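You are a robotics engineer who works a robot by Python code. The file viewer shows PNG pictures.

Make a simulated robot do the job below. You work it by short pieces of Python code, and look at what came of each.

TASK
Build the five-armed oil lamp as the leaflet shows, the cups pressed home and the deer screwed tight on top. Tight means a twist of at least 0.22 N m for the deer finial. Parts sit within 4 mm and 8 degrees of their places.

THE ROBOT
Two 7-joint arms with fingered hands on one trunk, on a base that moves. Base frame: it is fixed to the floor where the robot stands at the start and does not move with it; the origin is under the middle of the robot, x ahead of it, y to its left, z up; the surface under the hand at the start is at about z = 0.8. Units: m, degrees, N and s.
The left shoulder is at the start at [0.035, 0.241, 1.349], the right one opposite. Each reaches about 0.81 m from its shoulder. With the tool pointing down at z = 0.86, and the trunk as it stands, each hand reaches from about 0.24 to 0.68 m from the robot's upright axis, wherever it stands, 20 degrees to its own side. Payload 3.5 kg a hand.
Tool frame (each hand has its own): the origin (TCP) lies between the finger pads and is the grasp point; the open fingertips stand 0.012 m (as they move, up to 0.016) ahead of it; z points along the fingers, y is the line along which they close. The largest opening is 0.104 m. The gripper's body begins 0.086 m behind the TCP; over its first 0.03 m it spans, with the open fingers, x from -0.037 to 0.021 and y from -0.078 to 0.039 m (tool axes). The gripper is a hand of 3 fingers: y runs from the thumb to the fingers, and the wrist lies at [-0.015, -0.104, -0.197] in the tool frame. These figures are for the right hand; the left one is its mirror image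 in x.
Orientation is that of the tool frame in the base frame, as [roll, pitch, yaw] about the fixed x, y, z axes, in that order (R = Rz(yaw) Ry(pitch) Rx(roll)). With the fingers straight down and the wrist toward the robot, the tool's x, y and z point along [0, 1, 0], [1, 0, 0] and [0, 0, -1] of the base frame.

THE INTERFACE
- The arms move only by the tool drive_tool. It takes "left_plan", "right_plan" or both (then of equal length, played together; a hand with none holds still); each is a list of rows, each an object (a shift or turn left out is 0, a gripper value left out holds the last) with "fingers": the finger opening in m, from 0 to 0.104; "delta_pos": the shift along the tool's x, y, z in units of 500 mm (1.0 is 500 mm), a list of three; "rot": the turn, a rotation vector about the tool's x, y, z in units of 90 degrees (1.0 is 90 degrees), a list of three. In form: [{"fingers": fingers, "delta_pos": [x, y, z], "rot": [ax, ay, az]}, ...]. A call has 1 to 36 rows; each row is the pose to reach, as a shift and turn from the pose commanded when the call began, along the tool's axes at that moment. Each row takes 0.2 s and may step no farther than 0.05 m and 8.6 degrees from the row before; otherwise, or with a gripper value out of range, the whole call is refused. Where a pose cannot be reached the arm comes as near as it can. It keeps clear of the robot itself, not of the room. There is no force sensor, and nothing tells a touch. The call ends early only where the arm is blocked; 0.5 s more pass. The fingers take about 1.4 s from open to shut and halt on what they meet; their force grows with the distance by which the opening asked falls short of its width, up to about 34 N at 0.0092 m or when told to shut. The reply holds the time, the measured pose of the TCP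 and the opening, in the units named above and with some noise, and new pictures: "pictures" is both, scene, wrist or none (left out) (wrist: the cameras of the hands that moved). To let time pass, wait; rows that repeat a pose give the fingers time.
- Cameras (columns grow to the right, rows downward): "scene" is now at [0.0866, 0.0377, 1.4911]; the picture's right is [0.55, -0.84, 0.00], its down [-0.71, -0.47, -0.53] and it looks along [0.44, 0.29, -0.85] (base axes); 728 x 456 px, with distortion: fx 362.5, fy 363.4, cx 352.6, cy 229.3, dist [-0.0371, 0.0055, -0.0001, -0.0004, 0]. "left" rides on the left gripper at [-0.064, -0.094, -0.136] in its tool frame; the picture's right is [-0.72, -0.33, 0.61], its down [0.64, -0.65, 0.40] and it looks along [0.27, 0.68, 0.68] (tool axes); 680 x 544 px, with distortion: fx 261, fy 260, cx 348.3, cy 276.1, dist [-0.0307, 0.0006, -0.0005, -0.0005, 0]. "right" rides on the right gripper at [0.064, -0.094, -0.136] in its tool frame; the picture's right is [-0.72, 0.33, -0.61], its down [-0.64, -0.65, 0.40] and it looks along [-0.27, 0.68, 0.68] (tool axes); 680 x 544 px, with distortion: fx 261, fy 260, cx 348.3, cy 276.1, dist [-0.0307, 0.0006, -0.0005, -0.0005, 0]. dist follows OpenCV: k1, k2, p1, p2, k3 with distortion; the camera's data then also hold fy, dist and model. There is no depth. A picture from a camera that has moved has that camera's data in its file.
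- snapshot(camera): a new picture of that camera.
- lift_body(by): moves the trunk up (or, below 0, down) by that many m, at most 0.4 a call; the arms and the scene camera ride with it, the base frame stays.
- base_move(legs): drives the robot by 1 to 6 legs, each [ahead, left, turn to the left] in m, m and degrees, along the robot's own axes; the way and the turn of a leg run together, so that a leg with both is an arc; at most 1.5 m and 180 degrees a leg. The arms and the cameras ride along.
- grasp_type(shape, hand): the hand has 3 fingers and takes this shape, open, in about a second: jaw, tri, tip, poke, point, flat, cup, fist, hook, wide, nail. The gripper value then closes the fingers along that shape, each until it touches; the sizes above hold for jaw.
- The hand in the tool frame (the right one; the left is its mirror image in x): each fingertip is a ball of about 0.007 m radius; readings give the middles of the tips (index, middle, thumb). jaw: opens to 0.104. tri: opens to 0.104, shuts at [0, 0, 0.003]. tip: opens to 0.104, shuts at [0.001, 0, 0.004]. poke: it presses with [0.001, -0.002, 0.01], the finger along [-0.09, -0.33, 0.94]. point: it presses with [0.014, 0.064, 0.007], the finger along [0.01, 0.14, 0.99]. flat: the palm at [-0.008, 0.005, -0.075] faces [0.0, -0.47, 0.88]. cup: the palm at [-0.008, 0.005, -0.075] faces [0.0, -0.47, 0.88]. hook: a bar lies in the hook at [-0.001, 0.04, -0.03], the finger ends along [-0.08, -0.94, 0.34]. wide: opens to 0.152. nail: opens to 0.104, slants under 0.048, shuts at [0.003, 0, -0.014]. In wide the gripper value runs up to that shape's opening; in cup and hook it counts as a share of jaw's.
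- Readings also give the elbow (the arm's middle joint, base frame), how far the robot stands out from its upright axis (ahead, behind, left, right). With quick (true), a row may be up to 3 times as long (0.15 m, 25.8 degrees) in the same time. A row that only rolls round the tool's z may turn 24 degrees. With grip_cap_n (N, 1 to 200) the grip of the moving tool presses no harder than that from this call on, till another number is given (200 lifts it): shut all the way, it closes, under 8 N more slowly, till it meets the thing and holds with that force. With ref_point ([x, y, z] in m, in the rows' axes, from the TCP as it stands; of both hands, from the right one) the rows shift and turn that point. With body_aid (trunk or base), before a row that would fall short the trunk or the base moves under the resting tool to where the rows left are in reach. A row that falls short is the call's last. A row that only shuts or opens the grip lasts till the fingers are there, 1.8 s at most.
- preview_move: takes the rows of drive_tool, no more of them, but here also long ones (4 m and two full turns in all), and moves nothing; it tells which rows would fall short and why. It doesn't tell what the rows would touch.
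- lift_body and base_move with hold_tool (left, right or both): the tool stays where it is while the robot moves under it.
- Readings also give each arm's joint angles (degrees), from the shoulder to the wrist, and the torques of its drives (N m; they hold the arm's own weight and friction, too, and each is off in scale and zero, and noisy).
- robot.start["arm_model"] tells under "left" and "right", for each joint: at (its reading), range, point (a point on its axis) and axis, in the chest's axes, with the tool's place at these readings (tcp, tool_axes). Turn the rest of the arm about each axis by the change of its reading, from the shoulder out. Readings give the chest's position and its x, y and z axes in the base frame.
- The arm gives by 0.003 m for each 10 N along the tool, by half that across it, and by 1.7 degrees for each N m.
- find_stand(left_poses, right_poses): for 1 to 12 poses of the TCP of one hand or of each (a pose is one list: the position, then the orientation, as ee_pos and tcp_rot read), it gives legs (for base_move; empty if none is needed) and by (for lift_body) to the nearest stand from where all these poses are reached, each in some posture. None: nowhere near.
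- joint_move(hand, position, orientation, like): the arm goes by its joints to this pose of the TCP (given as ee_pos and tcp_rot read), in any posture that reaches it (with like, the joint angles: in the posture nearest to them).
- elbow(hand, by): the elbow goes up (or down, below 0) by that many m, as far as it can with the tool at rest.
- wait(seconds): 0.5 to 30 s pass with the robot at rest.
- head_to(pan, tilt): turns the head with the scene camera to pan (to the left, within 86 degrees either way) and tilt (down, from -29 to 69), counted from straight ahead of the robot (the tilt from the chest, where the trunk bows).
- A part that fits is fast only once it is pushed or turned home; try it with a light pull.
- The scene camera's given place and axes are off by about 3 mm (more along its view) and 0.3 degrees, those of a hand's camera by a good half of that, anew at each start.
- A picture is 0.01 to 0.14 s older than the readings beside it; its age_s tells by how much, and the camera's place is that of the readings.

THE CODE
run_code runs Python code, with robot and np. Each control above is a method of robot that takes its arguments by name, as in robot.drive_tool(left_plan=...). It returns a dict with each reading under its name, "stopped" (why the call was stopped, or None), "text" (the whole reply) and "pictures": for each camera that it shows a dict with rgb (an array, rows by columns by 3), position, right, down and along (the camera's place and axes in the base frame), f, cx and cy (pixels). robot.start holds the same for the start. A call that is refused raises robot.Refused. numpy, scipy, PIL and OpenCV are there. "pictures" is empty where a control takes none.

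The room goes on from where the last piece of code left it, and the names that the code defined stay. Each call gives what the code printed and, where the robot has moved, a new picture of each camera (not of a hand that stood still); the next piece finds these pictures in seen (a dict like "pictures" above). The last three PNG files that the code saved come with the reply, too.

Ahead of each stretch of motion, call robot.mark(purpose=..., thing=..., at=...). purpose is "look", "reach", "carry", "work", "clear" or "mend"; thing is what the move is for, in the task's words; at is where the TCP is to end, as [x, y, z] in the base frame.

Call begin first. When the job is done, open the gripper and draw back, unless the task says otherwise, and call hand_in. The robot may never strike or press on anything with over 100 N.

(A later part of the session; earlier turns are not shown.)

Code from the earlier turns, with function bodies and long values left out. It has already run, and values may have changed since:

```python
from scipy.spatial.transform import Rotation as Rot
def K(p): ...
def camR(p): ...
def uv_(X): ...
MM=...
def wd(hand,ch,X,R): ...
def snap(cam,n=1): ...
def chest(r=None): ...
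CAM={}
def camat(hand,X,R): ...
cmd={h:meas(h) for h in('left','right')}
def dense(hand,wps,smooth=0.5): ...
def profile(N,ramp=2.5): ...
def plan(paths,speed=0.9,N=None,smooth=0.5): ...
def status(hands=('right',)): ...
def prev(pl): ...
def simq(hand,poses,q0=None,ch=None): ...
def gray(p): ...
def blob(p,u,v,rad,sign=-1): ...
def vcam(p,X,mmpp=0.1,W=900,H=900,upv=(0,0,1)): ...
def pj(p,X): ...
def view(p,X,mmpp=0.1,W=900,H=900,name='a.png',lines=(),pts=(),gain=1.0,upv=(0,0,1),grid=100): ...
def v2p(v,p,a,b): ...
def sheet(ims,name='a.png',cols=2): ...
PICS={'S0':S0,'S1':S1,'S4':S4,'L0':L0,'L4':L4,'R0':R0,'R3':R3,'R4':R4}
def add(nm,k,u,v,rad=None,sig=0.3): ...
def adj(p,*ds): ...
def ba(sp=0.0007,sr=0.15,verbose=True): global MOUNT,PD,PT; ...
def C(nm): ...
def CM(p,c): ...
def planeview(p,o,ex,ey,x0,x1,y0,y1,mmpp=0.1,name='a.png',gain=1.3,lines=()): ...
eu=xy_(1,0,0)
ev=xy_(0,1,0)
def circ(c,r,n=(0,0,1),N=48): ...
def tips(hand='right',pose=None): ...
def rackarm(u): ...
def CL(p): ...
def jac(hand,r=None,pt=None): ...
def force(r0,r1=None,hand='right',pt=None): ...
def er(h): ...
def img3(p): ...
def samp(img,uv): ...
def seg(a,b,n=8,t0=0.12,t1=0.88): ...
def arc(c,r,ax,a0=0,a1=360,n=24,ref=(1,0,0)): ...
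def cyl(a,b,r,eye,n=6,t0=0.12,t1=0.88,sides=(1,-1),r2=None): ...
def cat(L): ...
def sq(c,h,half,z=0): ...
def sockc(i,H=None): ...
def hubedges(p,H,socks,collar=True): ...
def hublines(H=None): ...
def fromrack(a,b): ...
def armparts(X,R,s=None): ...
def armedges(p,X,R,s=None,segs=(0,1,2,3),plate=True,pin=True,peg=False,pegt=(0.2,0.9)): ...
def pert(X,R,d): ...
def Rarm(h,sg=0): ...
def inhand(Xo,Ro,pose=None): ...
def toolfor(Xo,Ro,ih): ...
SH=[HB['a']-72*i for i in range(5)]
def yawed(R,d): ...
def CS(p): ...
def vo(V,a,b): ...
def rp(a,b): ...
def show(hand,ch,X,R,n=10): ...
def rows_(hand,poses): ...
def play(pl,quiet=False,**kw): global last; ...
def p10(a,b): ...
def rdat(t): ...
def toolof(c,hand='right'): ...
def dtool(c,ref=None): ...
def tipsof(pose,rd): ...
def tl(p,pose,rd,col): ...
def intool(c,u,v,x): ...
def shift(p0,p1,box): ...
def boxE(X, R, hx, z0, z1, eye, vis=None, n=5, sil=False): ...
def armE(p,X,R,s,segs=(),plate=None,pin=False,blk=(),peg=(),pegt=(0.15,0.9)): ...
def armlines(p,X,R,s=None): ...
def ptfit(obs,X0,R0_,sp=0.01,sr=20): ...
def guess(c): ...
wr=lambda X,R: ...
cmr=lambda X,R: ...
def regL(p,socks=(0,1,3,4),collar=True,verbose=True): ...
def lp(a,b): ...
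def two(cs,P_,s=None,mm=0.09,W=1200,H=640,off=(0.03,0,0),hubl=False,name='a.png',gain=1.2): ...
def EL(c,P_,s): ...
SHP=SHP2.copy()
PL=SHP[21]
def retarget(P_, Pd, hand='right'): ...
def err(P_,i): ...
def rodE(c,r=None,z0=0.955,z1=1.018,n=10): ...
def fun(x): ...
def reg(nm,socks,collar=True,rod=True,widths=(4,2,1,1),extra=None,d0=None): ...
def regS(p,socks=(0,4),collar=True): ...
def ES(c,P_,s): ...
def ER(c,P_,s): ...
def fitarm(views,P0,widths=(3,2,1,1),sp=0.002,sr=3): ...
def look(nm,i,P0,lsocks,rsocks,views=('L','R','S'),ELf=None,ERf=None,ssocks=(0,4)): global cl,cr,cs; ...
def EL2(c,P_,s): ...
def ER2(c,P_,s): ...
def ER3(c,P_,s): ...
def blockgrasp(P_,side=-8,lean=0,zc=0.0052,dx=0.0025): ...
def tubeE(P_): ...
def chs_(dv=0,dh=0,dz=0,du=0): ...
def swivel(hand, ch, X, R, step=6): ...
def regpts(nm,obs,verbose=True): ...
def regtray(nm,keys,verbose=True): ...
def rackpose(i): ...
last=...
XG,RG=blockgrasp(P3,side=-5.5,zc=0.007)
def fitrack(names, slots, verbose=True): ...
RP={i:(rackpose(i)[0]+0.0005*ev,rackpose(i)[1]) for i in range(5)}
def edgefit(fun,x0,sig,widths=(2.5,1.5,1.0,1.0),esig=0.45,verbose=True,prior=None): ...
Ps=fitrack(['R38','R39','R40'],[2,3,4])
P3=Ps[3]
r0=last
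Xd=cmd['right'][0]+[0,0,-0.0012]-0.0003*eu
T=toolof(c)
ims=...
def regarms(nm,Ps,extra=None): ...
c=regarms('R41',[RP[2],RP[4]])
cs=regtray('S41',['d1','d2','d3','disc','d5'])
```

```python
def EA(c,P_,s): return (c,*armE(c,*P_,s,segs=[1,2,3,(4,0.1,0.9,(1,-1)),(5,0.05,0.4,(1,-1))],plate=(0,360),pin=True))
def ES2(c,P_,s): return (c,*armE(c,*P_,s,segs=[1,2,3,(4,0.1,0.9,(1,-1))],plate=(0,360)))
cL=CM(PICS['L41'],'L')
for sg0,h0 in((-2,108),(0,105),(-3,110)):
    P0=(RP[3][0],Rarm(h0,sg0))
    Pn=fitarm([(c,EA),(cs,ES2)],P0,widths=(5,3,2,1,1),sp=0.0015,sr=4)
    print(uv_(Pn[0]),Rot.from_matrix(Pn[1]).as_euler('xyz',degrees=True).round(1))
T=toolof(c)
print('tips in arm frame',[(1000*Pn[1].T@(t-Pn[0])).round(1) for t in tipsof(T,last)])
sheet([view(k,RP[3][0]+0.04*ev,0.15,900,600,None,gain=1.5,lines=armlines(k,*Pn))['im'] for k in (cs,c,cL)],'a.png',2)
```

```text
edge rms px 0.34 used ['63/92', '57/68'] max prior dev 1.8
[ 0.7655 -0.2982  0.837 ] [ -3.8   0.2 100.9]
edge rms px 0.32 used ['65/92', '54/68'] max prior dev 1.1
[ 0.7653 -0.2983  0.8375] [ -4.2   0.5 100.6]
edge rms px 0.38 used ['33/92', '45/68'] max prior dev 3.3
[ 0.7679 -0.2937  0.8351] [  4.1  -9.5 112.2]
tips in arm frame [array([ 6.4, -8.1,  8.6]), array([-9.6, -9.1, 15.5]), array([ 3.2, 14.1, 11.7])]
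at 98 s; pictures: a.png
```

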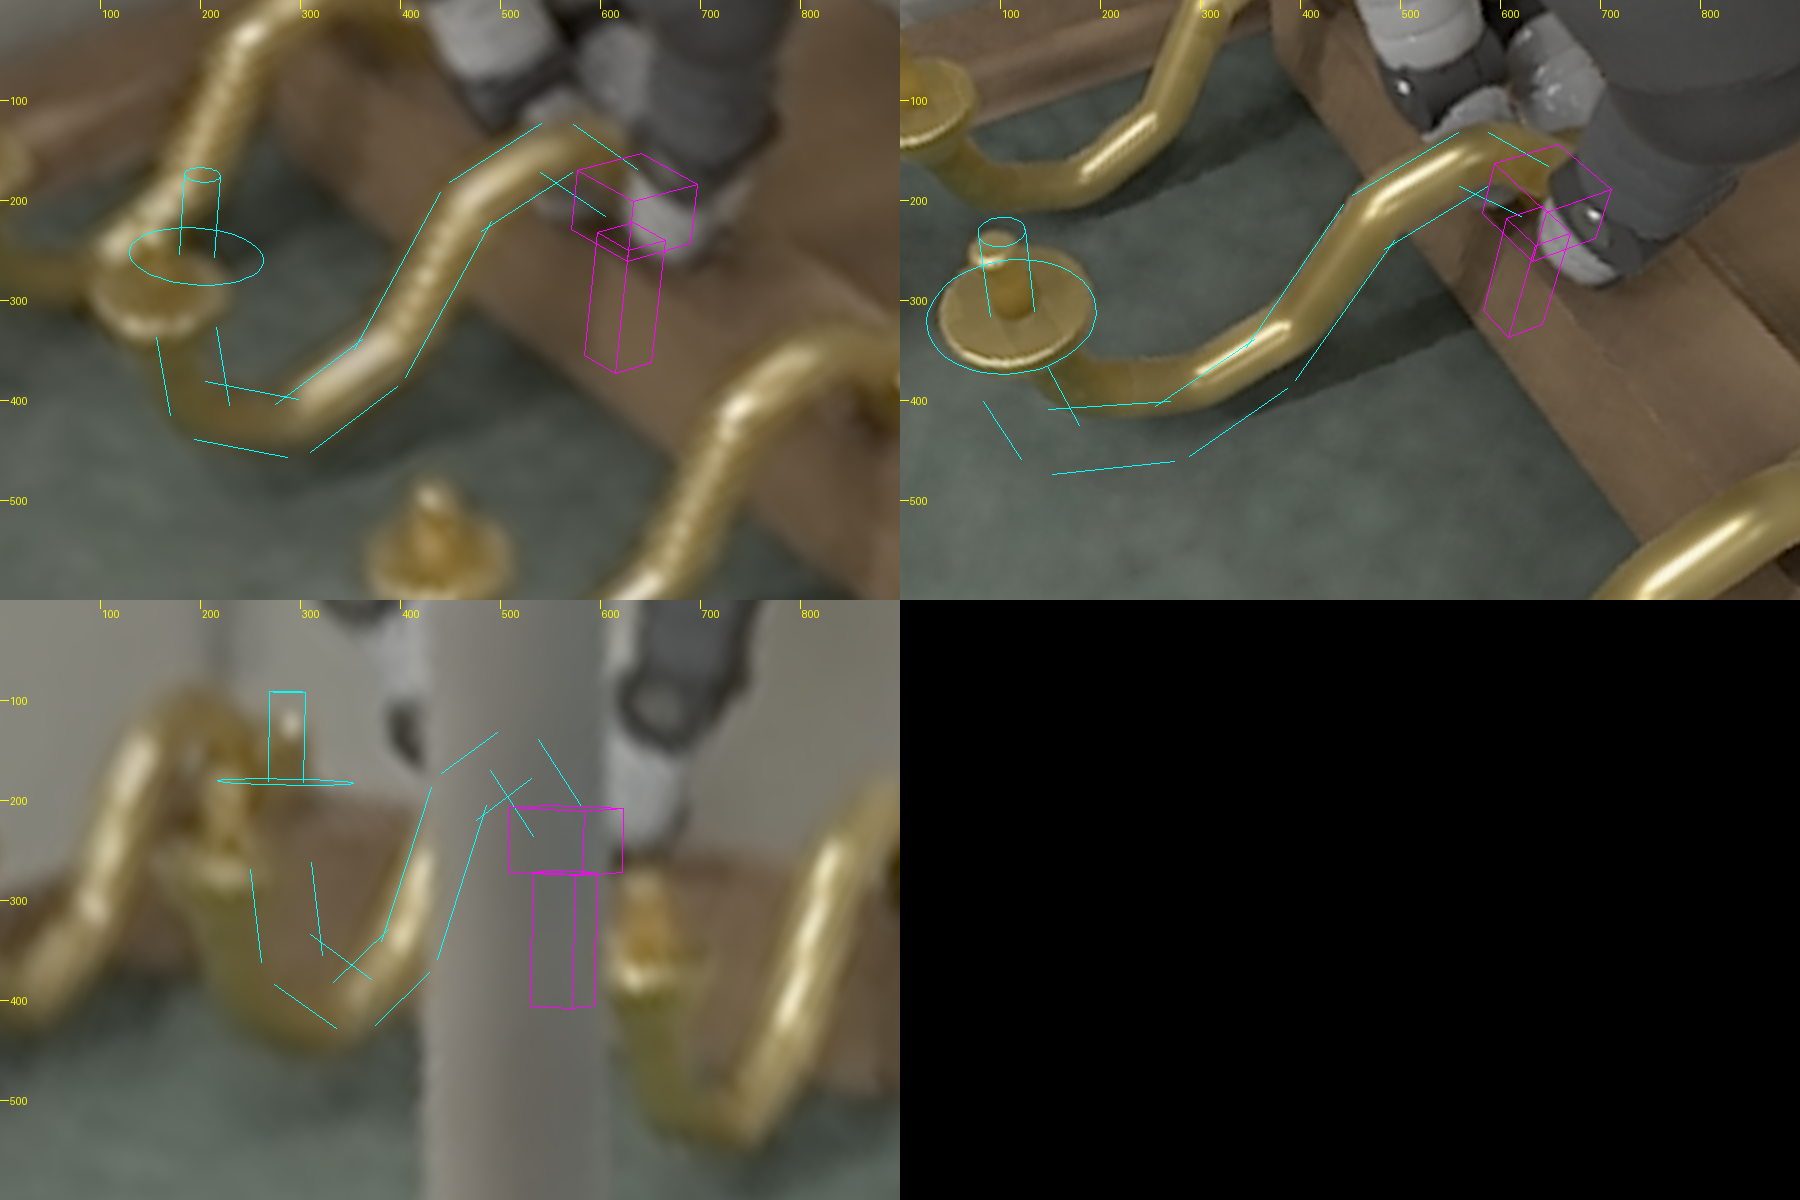

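```python
Pn=fitarm([(c,EA),(cs,ES2)],(RP[3][0],Rarm(104,0)),widths=(5,3,2,1,1),sp=0.0015,sr=4)
print('tips in arm frame',[(1000*Pn[1].T@(t-Pn[0])).round(1) for t in tipsof(T,last)])
ih=inhand(*Pn,pose=T); print(ih[0]*1000,Rot.from_matrix(ih[1]).as_euler('xyz',degrees=True))
robot.mark(purpose='carry',thing='second lamp arm',at=(sockc(4)+[0,0,0.01]).tolist())
r0=last; X,R=cmd['right']
play(plan({'right':[(X+[0,0,0.014]+0.0006*eu,R,0.0)]},N=3)); print(force(r0)); print(last['right_fingertips'])
PICS['R42']=snap('right',5); c=regarms('R42',[RP[2],RP[4]]); T=toolof(c); print(dtool(c))
PICS['S42']=snap('scene',8); cs=regtray('S42',['d1','d2','d3','disc'])
Pn=fitarm([(c,EA),(cs,ES2)],(T[0]+T[1]@ih[0],T[1]@ih[1]),widths=(4,3,2,1,1),sp=0.0015,sr=4)
print(uv_(Pn[0]),Rot.from_matrix(Pn[1]).as_euler('xyz',degrees=True).round(1))
ih2=inhand(*Pn,pose=T); print(ih2[0]*1000,Rot.from_matrix(ih2[1]).as_euler('xyz',degrees=True))
print('tips in arm frame',[(1000*Pn[1].T@(t-Pn[0])).round(1) for t in tipsof(T,last)])
sheet([view(k,Pn[0]+0.04*ev,0.15,900,600,None,gain=1.5,lines=armlines(k,*Pn))['im'] for k in (cs,c)],'a.png',2)
```

```text
edge rms px 0.33 used ['67/92', '54/68'] max prior dev 1.1
tips in arm frame [array([ 11.5, -10. ,   5.8]), array([ -4.7, -15.2,   9.2]), array([ 3.3, 10.3, 11.3])]
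[-3.0527 -1.366  12.82  ] [177.0881   8.6114   8.784 ]
right pos [ 0.82   -0.0289  0.8623] meas-cmd mm [-0.7  0.1 -1.9] rot [0.09 0.03 0.2 ] w 0.0091 q [-5.5, 60.5, 31.9, 67.8, 47.7, -56.2, 0.3] tq [4.15, 16.26, 6.43, 2.18, -0.29, 0.94, -0.05] elbow [0.4447, -0.1165, 1.0602]
t 99.5 chest [0.0215, 0.1647, 1.2007] stopped None
(array([-2.2181,  0.2026, -1.6294]), array([ 0.1041,  0.0524, -0.0561,  0.0063, -0.0307, -0.0116,  0.0637]))
[[0.0058, 0.0098, 0.0049], [-0.0107, 0.0111, 0.0038], [-0.0004, -0.0108, 0.0019]]
edge rms px 0.42 used ['57/68', '48/68'] max prior dev 2.1
(array([-1.1,  0.2,  0.6]), array([0.1 , 0.09, 0.18]))
S42 [ 0.1 -0.2  0.3] [ 0.02 -0.01  0.01] {'d1': [0.1, 0.0], 'd2': [0.2, -0.2], 'd3': [-0.1, 0.0], 'disc': [-0.1, 0.1]}
edge rms px 0.36 used ['65/92', '53/68'] max prior dev 0.9
[ 0.7639 -0.2987  0.8524] [-4.5  0.7 96.8]
[-2.5208 -1.6296 12.983 ] [177.5075   8.4903  12.4788]
tips in arm frame [array([11.7, -9.6,  6. ]), array([ -3.8, -14.6,   9.2]), array([ 1.7,  8.9, 11.3])]
at 100 s; pictures: scene, right, a.png
```

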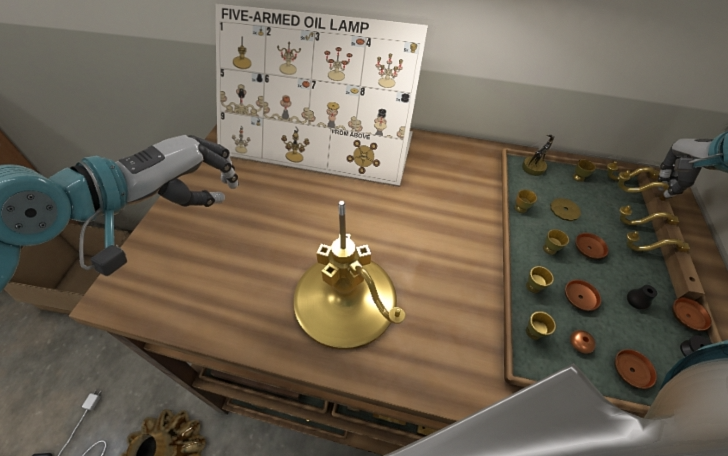

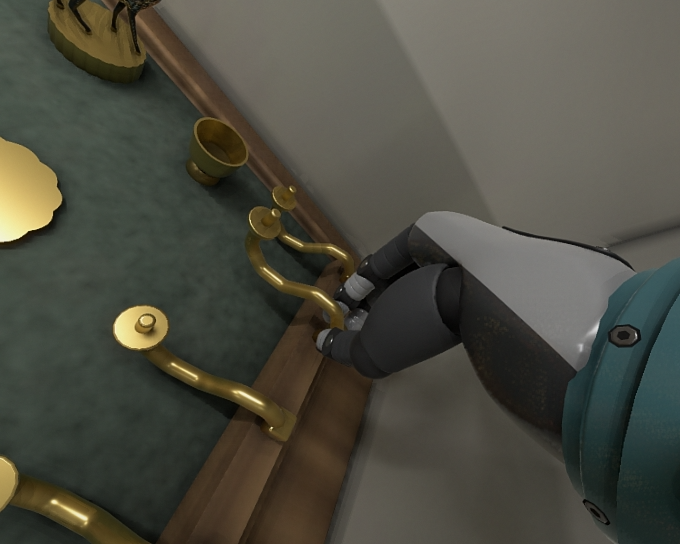

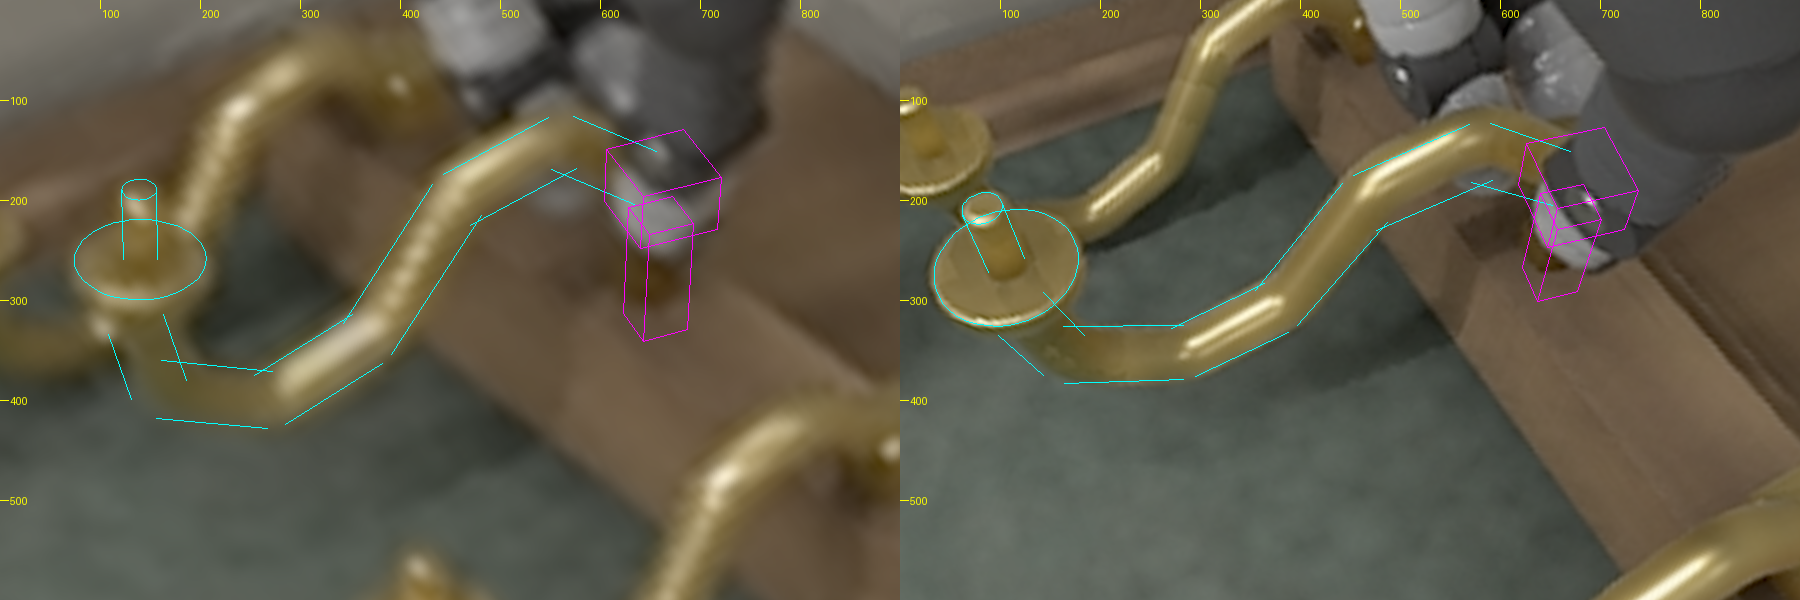

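```python
ih=ih2
def goal(i,h,ih,sg=0): return toolfor(sockc(i)+[0,0,PL+h],Rarm(SH[i],sg),ih)
for h in (0.03,-PL):
    Xs,Rs=goal(4,h,ih); print(Xs,Rot.from_matrix(Rs).as_euler('xyz',degrees=True),show('right',chest(),Xs,Rs,20))
X4,R4=blockgrasp(RP[4],side=-5.5,zc=0.007); print('slot4',show('right',chest(),X4,R4,20), 'slot3',wd('right',chest(),XG,RG))
X,R=cmd['right']; Xs,Rs=goal(4,0.012,ih)
def rmix(R0_,R1_,t): return (Rot.from_rotvec(Rot.from_matrix(R1_@R0_.T).as_rotvec()*t)*Rot.from_matrix(R0_)).as_matrix()
wps=[(X+[0,0,0.06],R,0),(np.array([0.72,0.03,1.0]),rmix(R,Rs,0.1),0),(np.array([0.55,0.2,1.02]),rmix(R,Rs,0.45),0),(np.array([0.36,0.30,1.03]),rmix(R,Rs,0.85),0),(Xs+0.035*er(SH[4])+[0,-0.01,0.04],Rs,0),(Xs,Rs,0)]
pl=plan({'right':wps},speed=0.7); prev(pl)
for (q,e,el),p in list(zip(simq('right',pl['right']),pl['right']))[::3]: print(p[0],q.round(0),e,uv_(el))
print(MM['right']['rg'].T)
```

```text
[0.2902 0.3899 0.992 ] [-175.6979    7.7367 -171.7018] ('0.265', [[91, 42, -84, 137, 58, -80, 51], [80, 40, -73, 137, 56, -87, 46], [56, 28, -47, 137, 46, -107, 30]])
[0.2902 0.3899 0.9411] [-175.6979    7.7367 -171.7018] ('0.270', [[67, 40, -71, 136, 45, -87, 41], [62, 38, -65, 136, 43, -90, 38], [58, 37, -61, 136, 42, -93, 35]])
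slot4 ('0.571', [[49, 46, 55, 34, -1, -56, -38], [55, 44, 66, 34, -12, -55, -43], [40, 53, 30, 34, 25, -54, -25]]) slot3 0.517939789362758
26 rows; right hand would fall short: row 16, 17, 18, 19, 20, 21, 22, 23, 24, 25, 26 (row 16: joint 4 at its end (1 is at the shoulder); short by 0.01 m and 1.0 degrees; another posture of the arm reaches the last pose; with body_aid the robot looks for a place from which the rows are in reach)
right fingertips at the last pose, as now bent (base frame): [[0.284, 0.398, 0.967], [0.3, 0.403, 0.969], [0.292, 0.38, 0.971]]
[ 0.8205 -0.029   0.8727] [ -6.  61.  33.  69.  48. -58.   1.] 0 [ 0.3826 -0.2602  1.0641]
[ 0.7876 -0.0096  0.9488] [-15.  62.  47.  86.  48. -72.   5.] 0 [ 0.367  -0.2761  1.0754]
[0.713  0.0387 0.9982] [-19.  59.  55. 108.  50. -86.  10.] 0 [ 0.3497 -0.2813  1.0678]
[0.6404 0.1096 1.0094] [-18.  60.  50. 124.  55. -91.  16.] 0 [ 0.355  -0.28    1.0704]
[0.5679 0.1812 1.0178] [-14.  68.  39. 135.  60. -90.  27.] 0 [ 0.3862 -0.2766  1.1022]
[0.4821 0.2357 1.0236] [ -8.  87.  24. 144.  67. -77.  41.] 0.0025695647973077934 [ 0.4263 -0.266   1.1883]
[0.3918 0.2834 1.0282] [-16. 125.  26. 144.  77. -47.  54.] 0.019538160217776906 [ 0.4487 -0.1738  1.3558]
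[0.308  0.3411 1.022 ] [-29. 146.  42. 144.  68. -42.  74.] 0.00904340191985439 [ 0.4588 -0.0578  1.3957]
[0.2849 0.3886 0.9805] [-54. 146.  58. 138.  57. -54.  71.] 0 [ 0.512  -0.0161  1.3081]
[[ -66.  -23. -147.    2. -164. -115. -172.]
 [ 170.  147.  147.  144.  164.  115.  172.]]
at 100 s; pictures: scene
```

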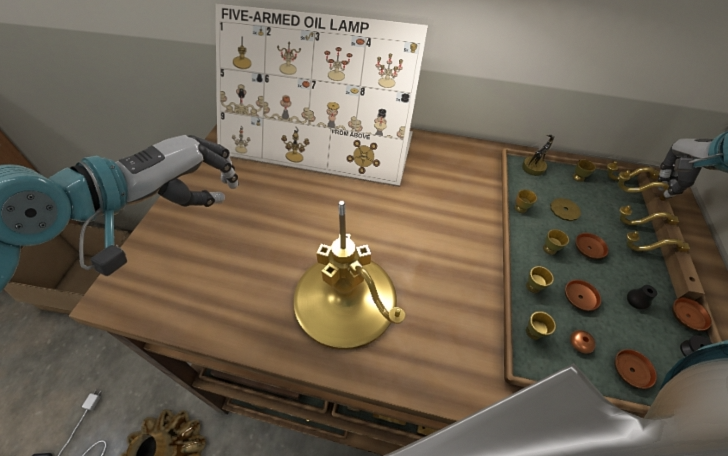

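```python
X,R=cmd['right']
play(plan({'right':[(X+[0,0,0.018],R,0.0)]},N=2),quiet=True)
r=robot.lift_body(by=0.15,hold_tool='left'); last=r; print(r['text'])
PICS['R43']=snap('right',5)
```

```text
time: 103.2
left_ee_pos: [0.2999, 0.5707, 0.978]
left_tcp_rot: [149.8, 0.0, 82.0]
left_width: 0.0115
left_shape: jaw
left_fingertips: [[-0.0059, 0.013, 0.0042], [0.0108, 0.0132, 0.0036], [0.0, -0.0144, 0.0027]]
left_joint angles: [41.8, 21.6, -52.9, 71.9, 94.2, -31.6, -57.7]
left_joint torques: [14.29, 1.06, 3.7, 3.95, 0.36, 0.44, 0.02]
left_elbow: [-0.1437, 0.5063, 1.1369]
right_ee_pos: [0.8213, -0.0308, 1.0286]
right_tcp_rot: [180.0, 9.4, 109.2]
right_width: 0.009
right_shape: jaw
right_fingertips: [[0.0058, 0.0098, 0.0049], [-0.0107, 0.0111, 0.0038], [0.0006, -0.011, 0.0023]]
right_joint angles: [4.6, 58.8, 26.8, 63.3, 41.1, -61.0, -2.9]
right_joint torques: [4.73, 15.81, 5.74, 3.59, 0.07, 0.79, -0.04]
right_elbow: [0.4412, -0.1141, 1.2071]
trunk travel left (down, up): [-0.444, 0.31]
robot x, y, heading: [-0.0053, 0.127, 54.6]
stands out: [0.573, 0.24, 0.408, 0.807]
chest position: [0.0029, 0.1381, 1.3511]
chest axes: [[0.5778, 0.8151, -0.0412], [-0.8158, 0.5783, 0.0001], [0.0239, 0.0335, 0.9992]]
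head pan, tilt: [-22.0, 52.0]
at 103 s; pictures: scene, right
```

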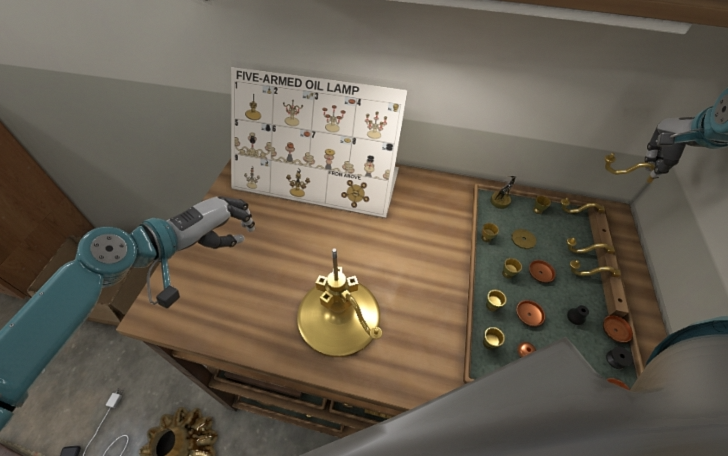

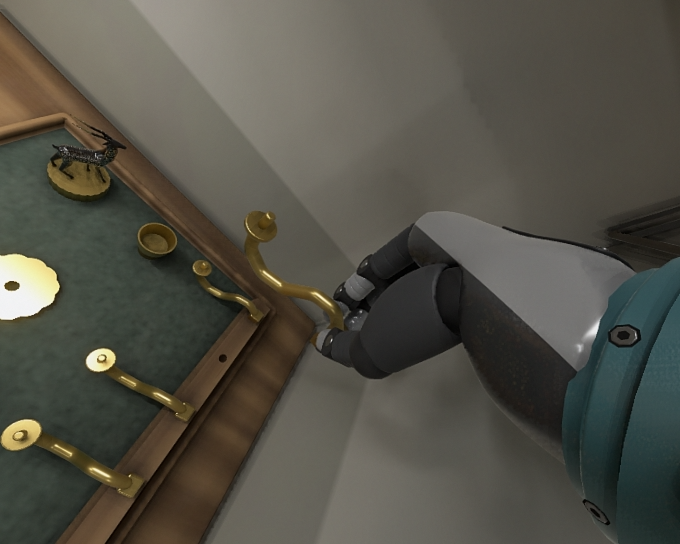

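```python
def resync(hand,keepR=True,dz=0.0012):
    rs=[robot.snapshot(camera=hand)['pictures'][hand] for _ in range(6)]
    p=dict(rs[-1])
    for k in('position','right','down','along'): p[k]=np.mean([q[k] for q in rs],axis=0)
    t,Q=CAM[hand]; R=camR(adj(p))@Q.T; X=p['position']-R@t
    print(hand,'meas',X,'R-cmd',np.degrees(Rot.from_matrix(R@cmd[hand][1].T).as_rotvec()).round(2))
    cmd[hand]=(X+[0,0,dz],cmd[hand][1] if keepR else R)
resync('right')
c=regtray('R43',['disc']); T=toolof(c); print(dtool(c))
PICS['S43']=snap('scene',8); cs=regtray('S43',['d1','d2','disc'])
Pn=fitarm([(c,EA),(cs,ES2)],(T[0]+T[1]@ih[0],T[1]@ih[1]),widths=(4,3,2,1,1),sp=0.0015,sr=4)
ih2=inhand(*Pn,pose=T); print(ih2[0]*1000,Rot.from_matrix(ih2[1]).as_euler('xyz',degrees=True))
print('tips in arm frame',[(1000*Pn[1].T@(t-Pn[0])).round(1) for t in tipsof(T,last)])
sheet([view(k,Pn[0]+0.04*ev,0.15,900,600,None,gain=1.5,lines=armlines(k,*Pn))['im'] for k in (cs,c)],'a.png',2)
ih=ih2
X,R=cmd['right']; Xs,Rs=goal(4,0.010,ih); Xs=Xs-[0,0.0025,-0.0023]
wps=[(np.array([0.68,0.12,1.03]),rmix(R,Rs,0.2),0),(np.array([0.50,0.24,1.03]),rmix(R,Rs,0.55),0),(np.array([0.33,0.29,1.03]),rmix(R,Rs,0.9),0),(Xs+0.04*er(SH[4])+[0,-0.03,0.04],Rs,0),(Xs+0.006*er(SH[4])+[0,0,0.012],Rs,0),(Xs,Rs,0)]
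pl=plan({'right':wps},speed=0.7); prev(pl)
for (q,e,el),p in list(zip(simq('right',pl['right']),pl['right']))[::2]: print(p[0],q.round(0),e,uv_(el))
```

```text
right meas [ 0.8203 -0.029   1.0302] R-cmd [-0.09  0.1   0.16]
R43 [ 0.4 -1.2  0.6] [0.03 0.03 0.03] {'disc': [0.0, -0.0]}
(array([ 1.1,  0.8, -0.9]), array([-0.06,  0.06,  0.15]))
S43 [ 0.1 -0.1  0.2] [-0.01 -0.01 -0.01] {'d1': [0.0, 0.2], 'd2': [0.1, -0.2], 'disc': [-0.1, 0.1]}
edge rms px 0.31 used ['63/92', '37/68'] max prior dev 1.8
[-4.9831  0.4817 10.9995] [179.5114   3.1233  11.051 ]
tips in arm frame [array([12.7, -7.1,  5.4]), array([ -3.2, -11.6,   7.3]), array([ 3.7, 12.3,  8.6])]
24 rows; every row is in reach
right fingertips at the last pose, as now bent (base frame): [[0.283, 0.393, 0.967], [0.299, 0.397, 0.968], [0.291, 0.374, 0.97]]
[ 0.8144 -0.0227  1.0314] [  3.  58.  28.  66.  41. -62.  -2.] 0 [ 0.38   -0.2522  1.2031]
[0.7756 0.0185 1.031 ] [ -3.  55.  30.  81.  39. -67.   3.] 0 [ 0.3598 -0.2552  1.1855]
[0.7286 0.0684 1.0305] [ -6.  51.  28.  94.  37. -71.   8.] 0 [ 0.3453 -0.2526  1.1699]
[0.6801 0.1169 1.0301] [ -7.  49.  24. 104.  35. -75.  12.] 0 [ 0.3379 -0.2466  1.1582]
[0.6245 0.157  1.03  ] [ -8.  47.  20. 114.  35. -78.  13.] 0 [ 0.3293 -0.2433  1.1493]
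[0.5674 0.195  1.03  ] [ -7.  45.  14. 123.  35. -80.  14.] 0 [ 0.3269 -0.2366  1.1418]
[0.5096 0.2318 1.03  ] [ -4.  44.   5. 129.  34. -82.  15.] 0 [ 0.3308 -0.2233  1.1331]
[0.4455 0.256  1.03  ] [ -2.  42.  -2. 135.  33. -84.  14.] 0 [ 0.3301 -0.2118  1.1242]
[0.3797 0.2755 1.03  ] [  1.  39. -12. 140.  32. -86.  12.] 0 [ 0.33   -0.1937  1.1126]
[0.3172 0.3026 1.0265] [  6.  33. -24. 141.  28. -89.  10.] 0 [ 0.3305 -0.156   1.0944]
[0.2673 0.3473 1.0136] [ 12.  24. -35. 134.  21. -90.   9.] 0 [ 0.3265 -0.1009  1.077 ]
[0.2841 0.3817 0.9789] [ 15.  23. -36. 123.  23. -81.   4.] 0 [ 0.3319 -0.0884  1.0776]
at 103 s; pictures: scene, a.png
```

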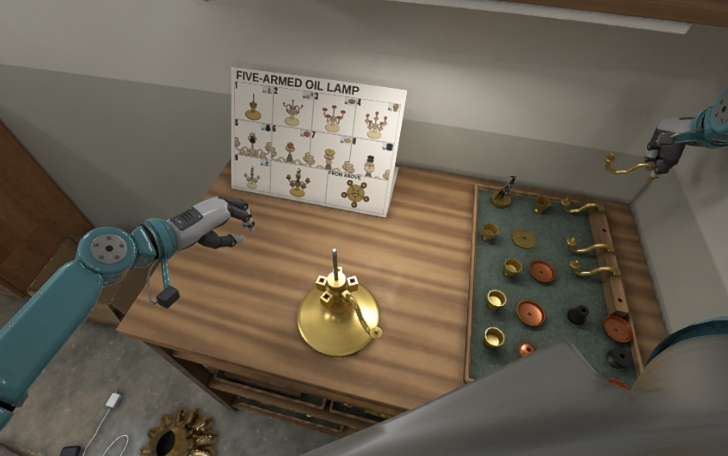

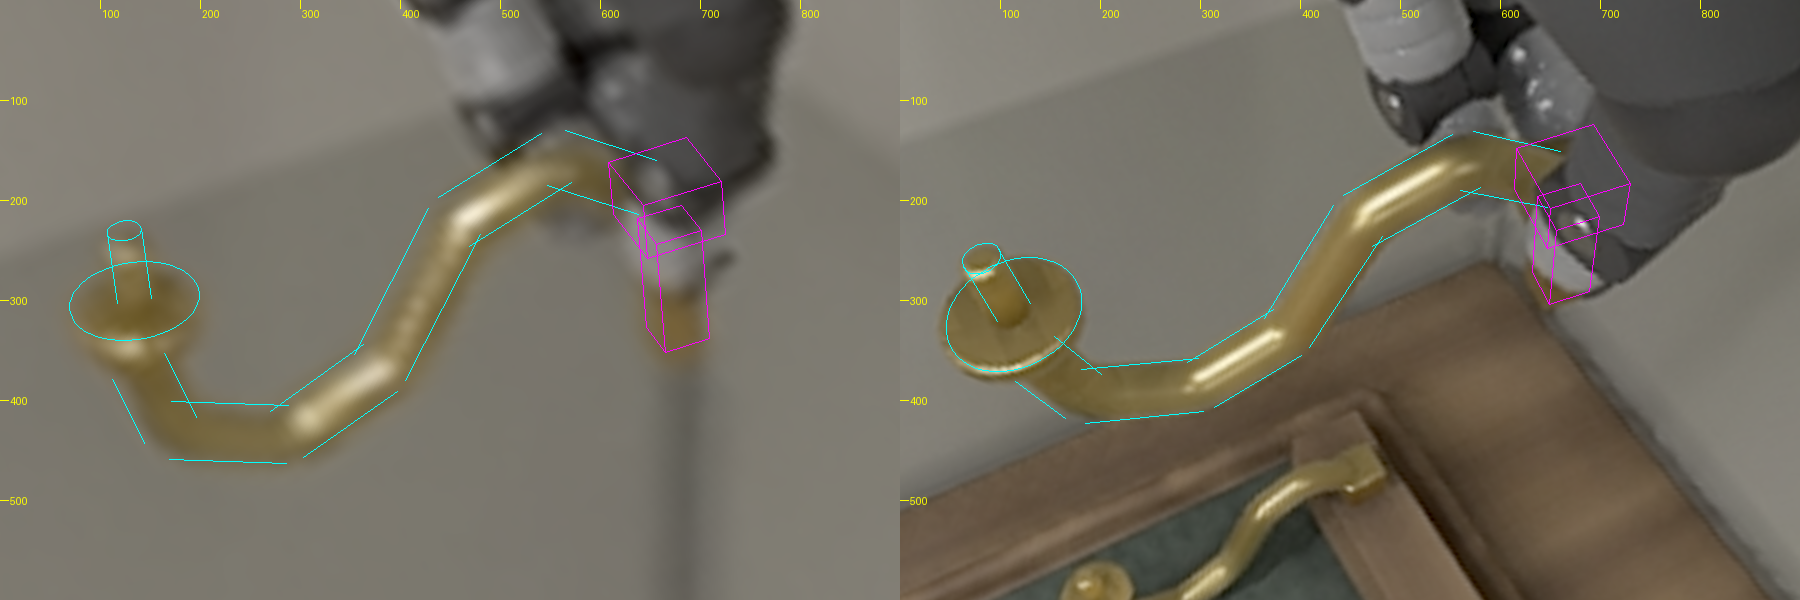

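```python
play(pl)
PICS['R44']=snap('right',5); PICS['L44']=snap('left',6); PICS['S44']=snap('scene',6)
cl=CL(PICS['L44']); cr=CM(PICS['R44'],'R'); T=toolof(cr); P0=(T[0]+T[1]@ih[0],T[1]@ih[1])
sheet([view(k,sockc(4)+[0,0,0.02]+0.02*er(SH[4]),0.14,1000,800,None,gain=1.2,lines=armlines(k,*P0)+hublines())['im'] for k in (cl,cr,CM(PICS['S44'],'S'))],'a.png',2)
```

```text
right pos [0.2892 0.3844 0.9701] meas-cmd mm [-0.1 -0.2 -2.5] rot [-0.09 -0.24 -0.24] w 0.009 q [14.9, 23.4, -35.9, 120.8, 23.2, -79.0, 3.8] tq [6.58, 1.52, 4.06, 4.37, -0.02, 0.95, -0.06] elbow [0.3437, 0.0236, 1.0763]
t 108.4 chest [0.0028, 0.1382, 1.3511] stopped None
at 108 s; pictures: scene, right, a.png
```

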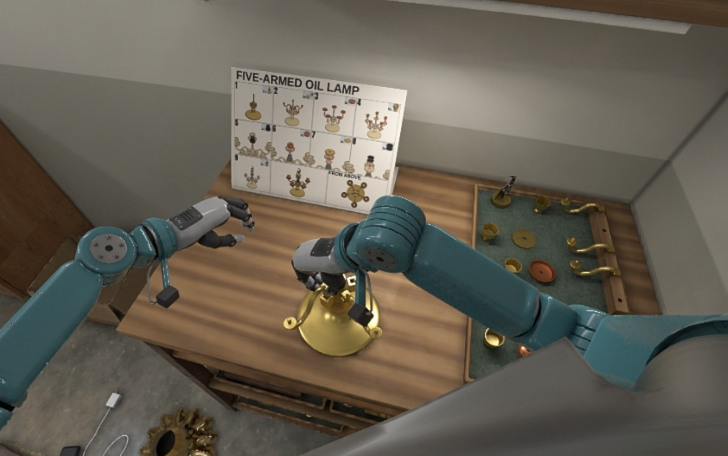

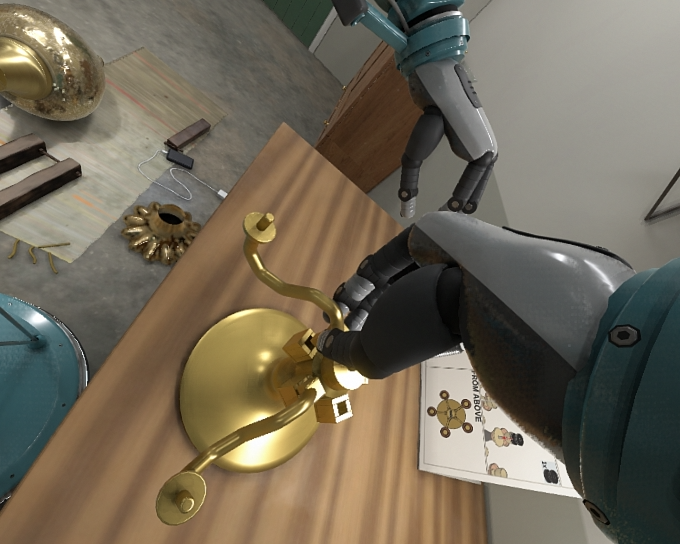

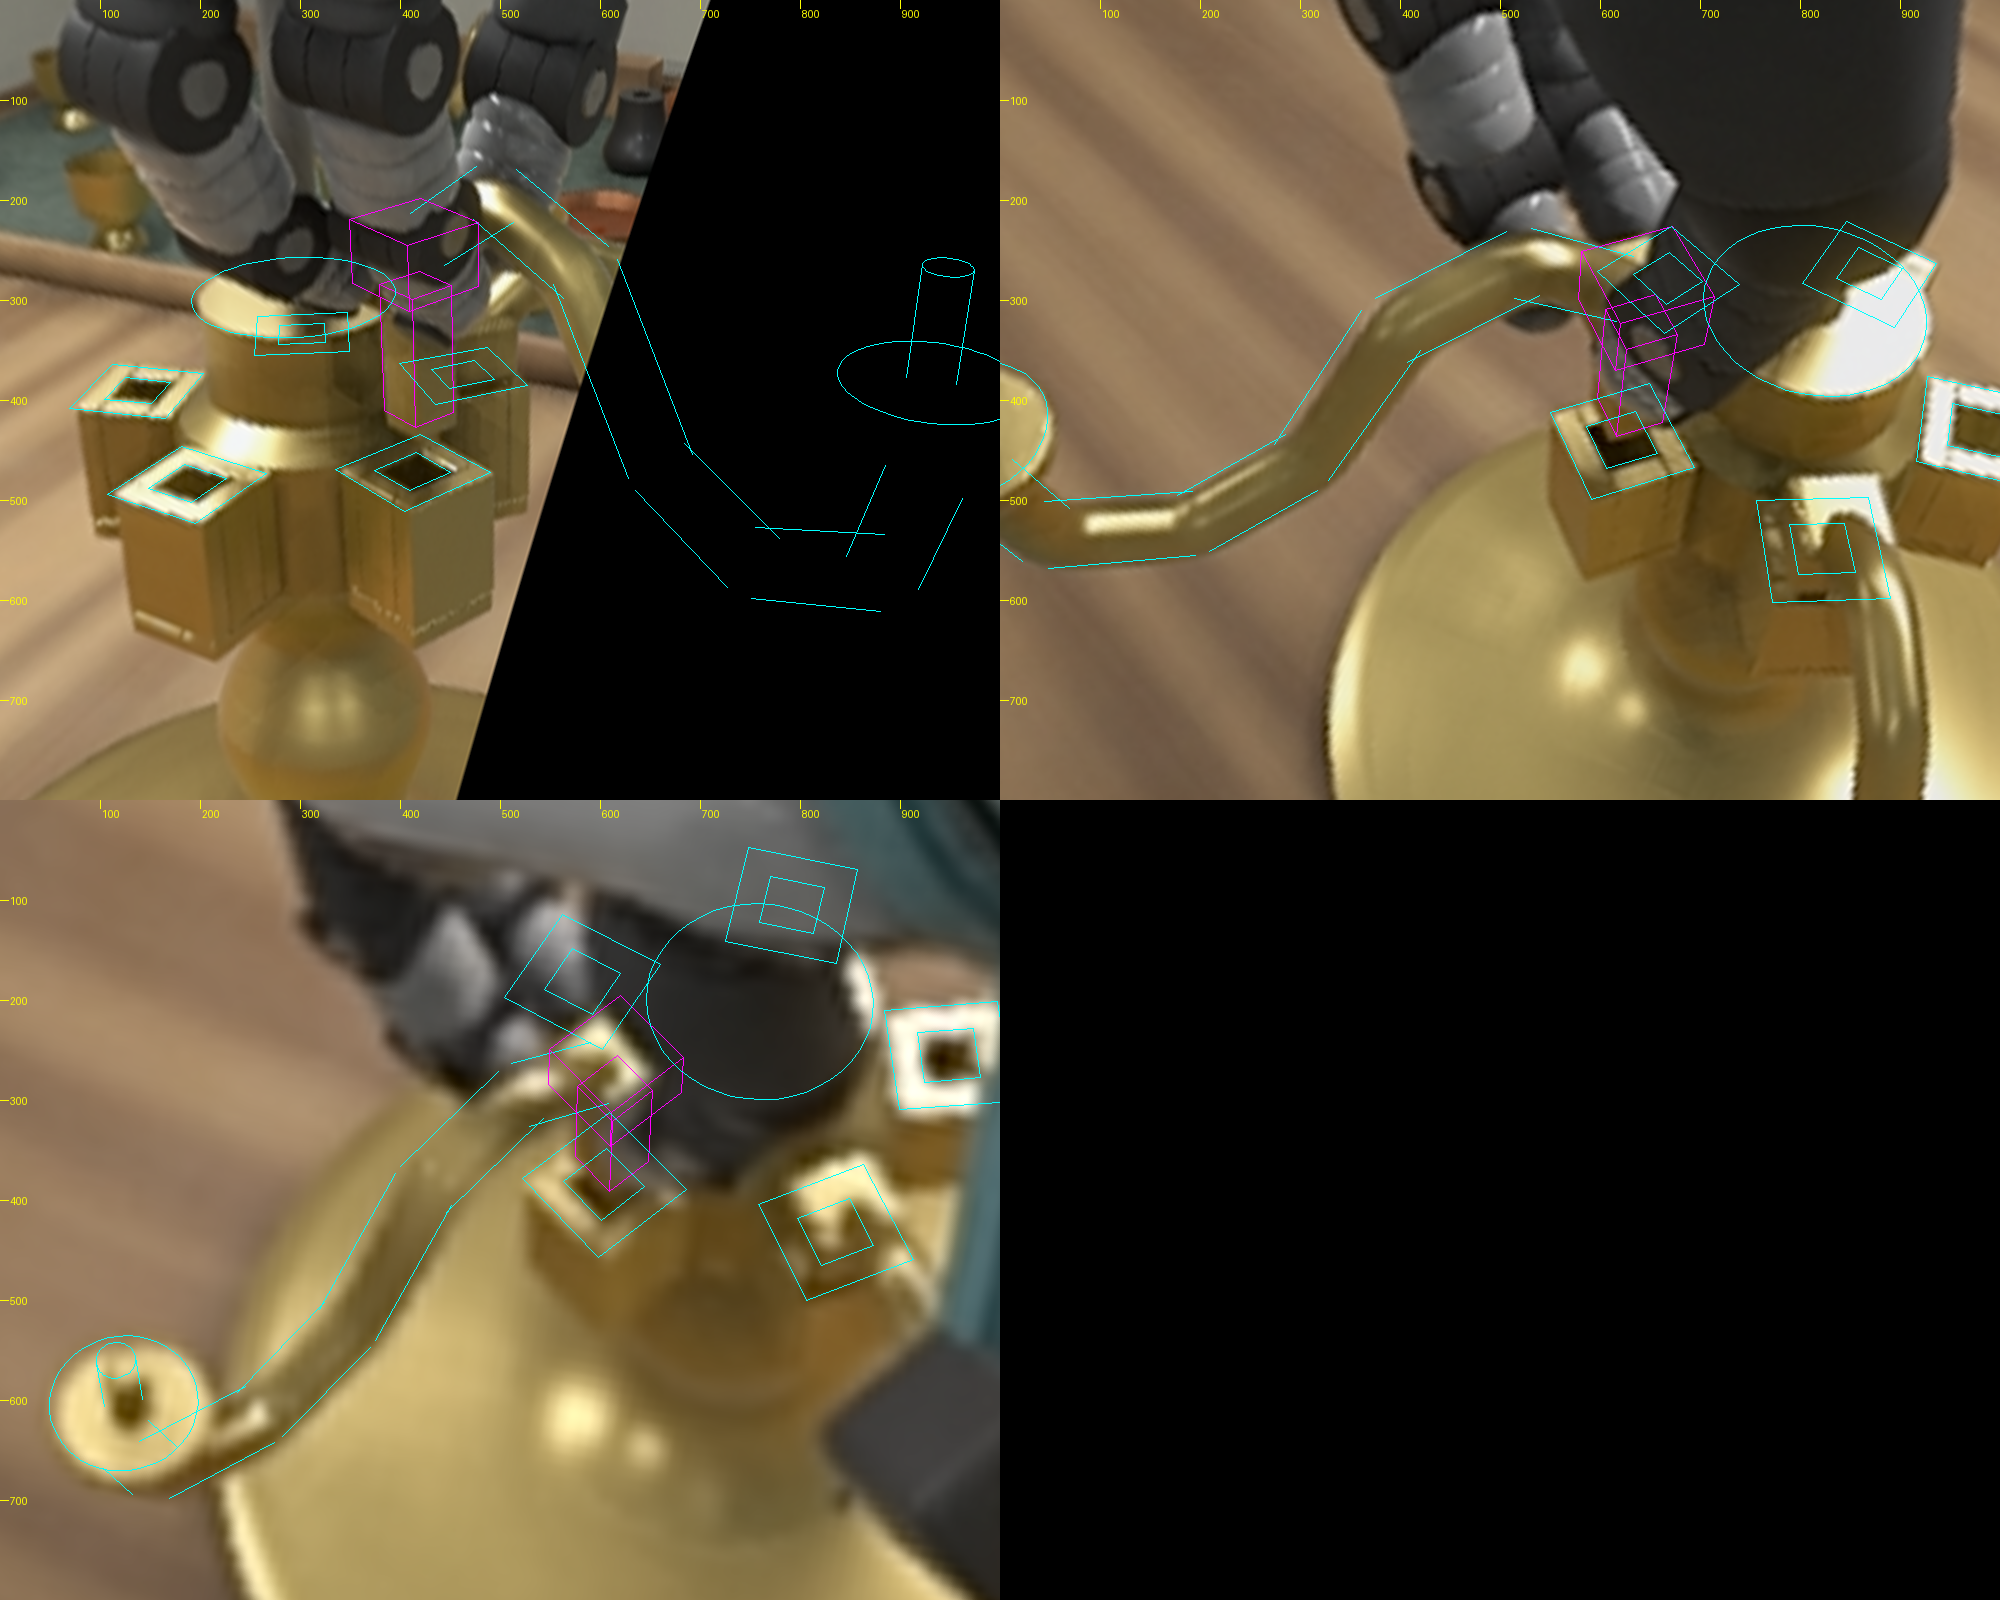

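```python
def pegE(c,P_,t0=0.45,t1=0.9,bottom=True,silonly=False):
    L=[]
    for key,vb,vc,a,b in boxE(*P_,SHP[20],-SHP[21],0,c['position']):
        if not(vb or vc): continue
        if key[0]==2:
            if silonly and vb and vc: continue
            L.append(seg(b,a,8,t0,t1))
        elif bottom and abs((P_[1].T@(a-P_[0]))[2]+SHP[21])<1e-6: L.append(seg(a,b,4,0.25,0.75))
    return cat(L)
def EL4(c,P_,s): return (c,*cat([pegE(c,P_),armE(c,*P_,s,segs=[(4,0.1,0.9,(1,-1))])]))
def look2(n,i,P0,lsocks,rsocks,ssocks,ELf,take=True,rrod=False,lcollar=False,rcollar=False,show_=True,ERf=None):
    global cl,cr,cs
    if take: PICS['R%d'%n]=snap('right',5); PICS['L%d'%n]=snap('left',6); PICS['S%d'%n]=snap('scene',6)
    cl=regL(PICS['L%d'%n],socks=lsocks,collar=lcollar,verbose=True)
    cr=reg('R%d'%n,rsocks,collar=rcollar,rod=rrod); print('tool seen-cmd',dtool(cr))
    vs=[(cl,ELf),(cr,ERf or EA)]
    if ssocks: cs=reg('S%d'%n,ssocks,collar=False,rod=False,widths=(2,1.5,1,1)); vs.append((cs,ES2))
    if P0 is None: T=toolof(cr); P0=(T[0]+T[1]@ih[0],T[1]@ih[1])
    P_=fitarm(vs,P0); err(P_,i)
    if show_: sheet([view(cl,sockc(i)+[0,0,0.012],0.06,1000,800,None,gain=1.2,lines=armlines(cl,*P_)+hublines())['im']]+[view(k,sockc(i)+[0,0,0.01]+0.03*er(SH[i]),0.14,1000,800,None,gain=1.2,lines=armlines(k,*P_)+hublines())['im'] for k,_ in vs[1:]]+[view(cl,sockc(i)+[0,0,0.012],0.06,1000,800,None,gain=1.2)['im']],'a.png',2)
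    return P_
Pn=look2(44,4,None,(0,1,4),(2,4),(2,4),EL4,take=False)
```

```text
edge rms px 0.22 used ['101/102'] max prior dev 0.6
L shift px [ 0.9537 -0.381 ]
edge rms px 0.19 used ['63/68'] max prior dev 1.1
R44 [-0.2  0.3  1.7] [0.   0.02 0.1 ]
tool seen-cmd (array([ 0.2,  2. , -3.8]), array([-0.11, -0.1 , -0.21]))
edge rms px 0.29 used ['64/68'] max prior dev 0.3
S44 [-0.1 -0.4 -0.3] [0.02 0.   0.02]
edge rms px 0.30 used ['31/44', '68/92', '60/68'] max prior dev 0.4
peg tip rel. socket mm (out,left,up) [-0.18  1.26  7.74] tilt deg [-0.2 -0.6  0.2]
at 108 s; pictures: a.png
```

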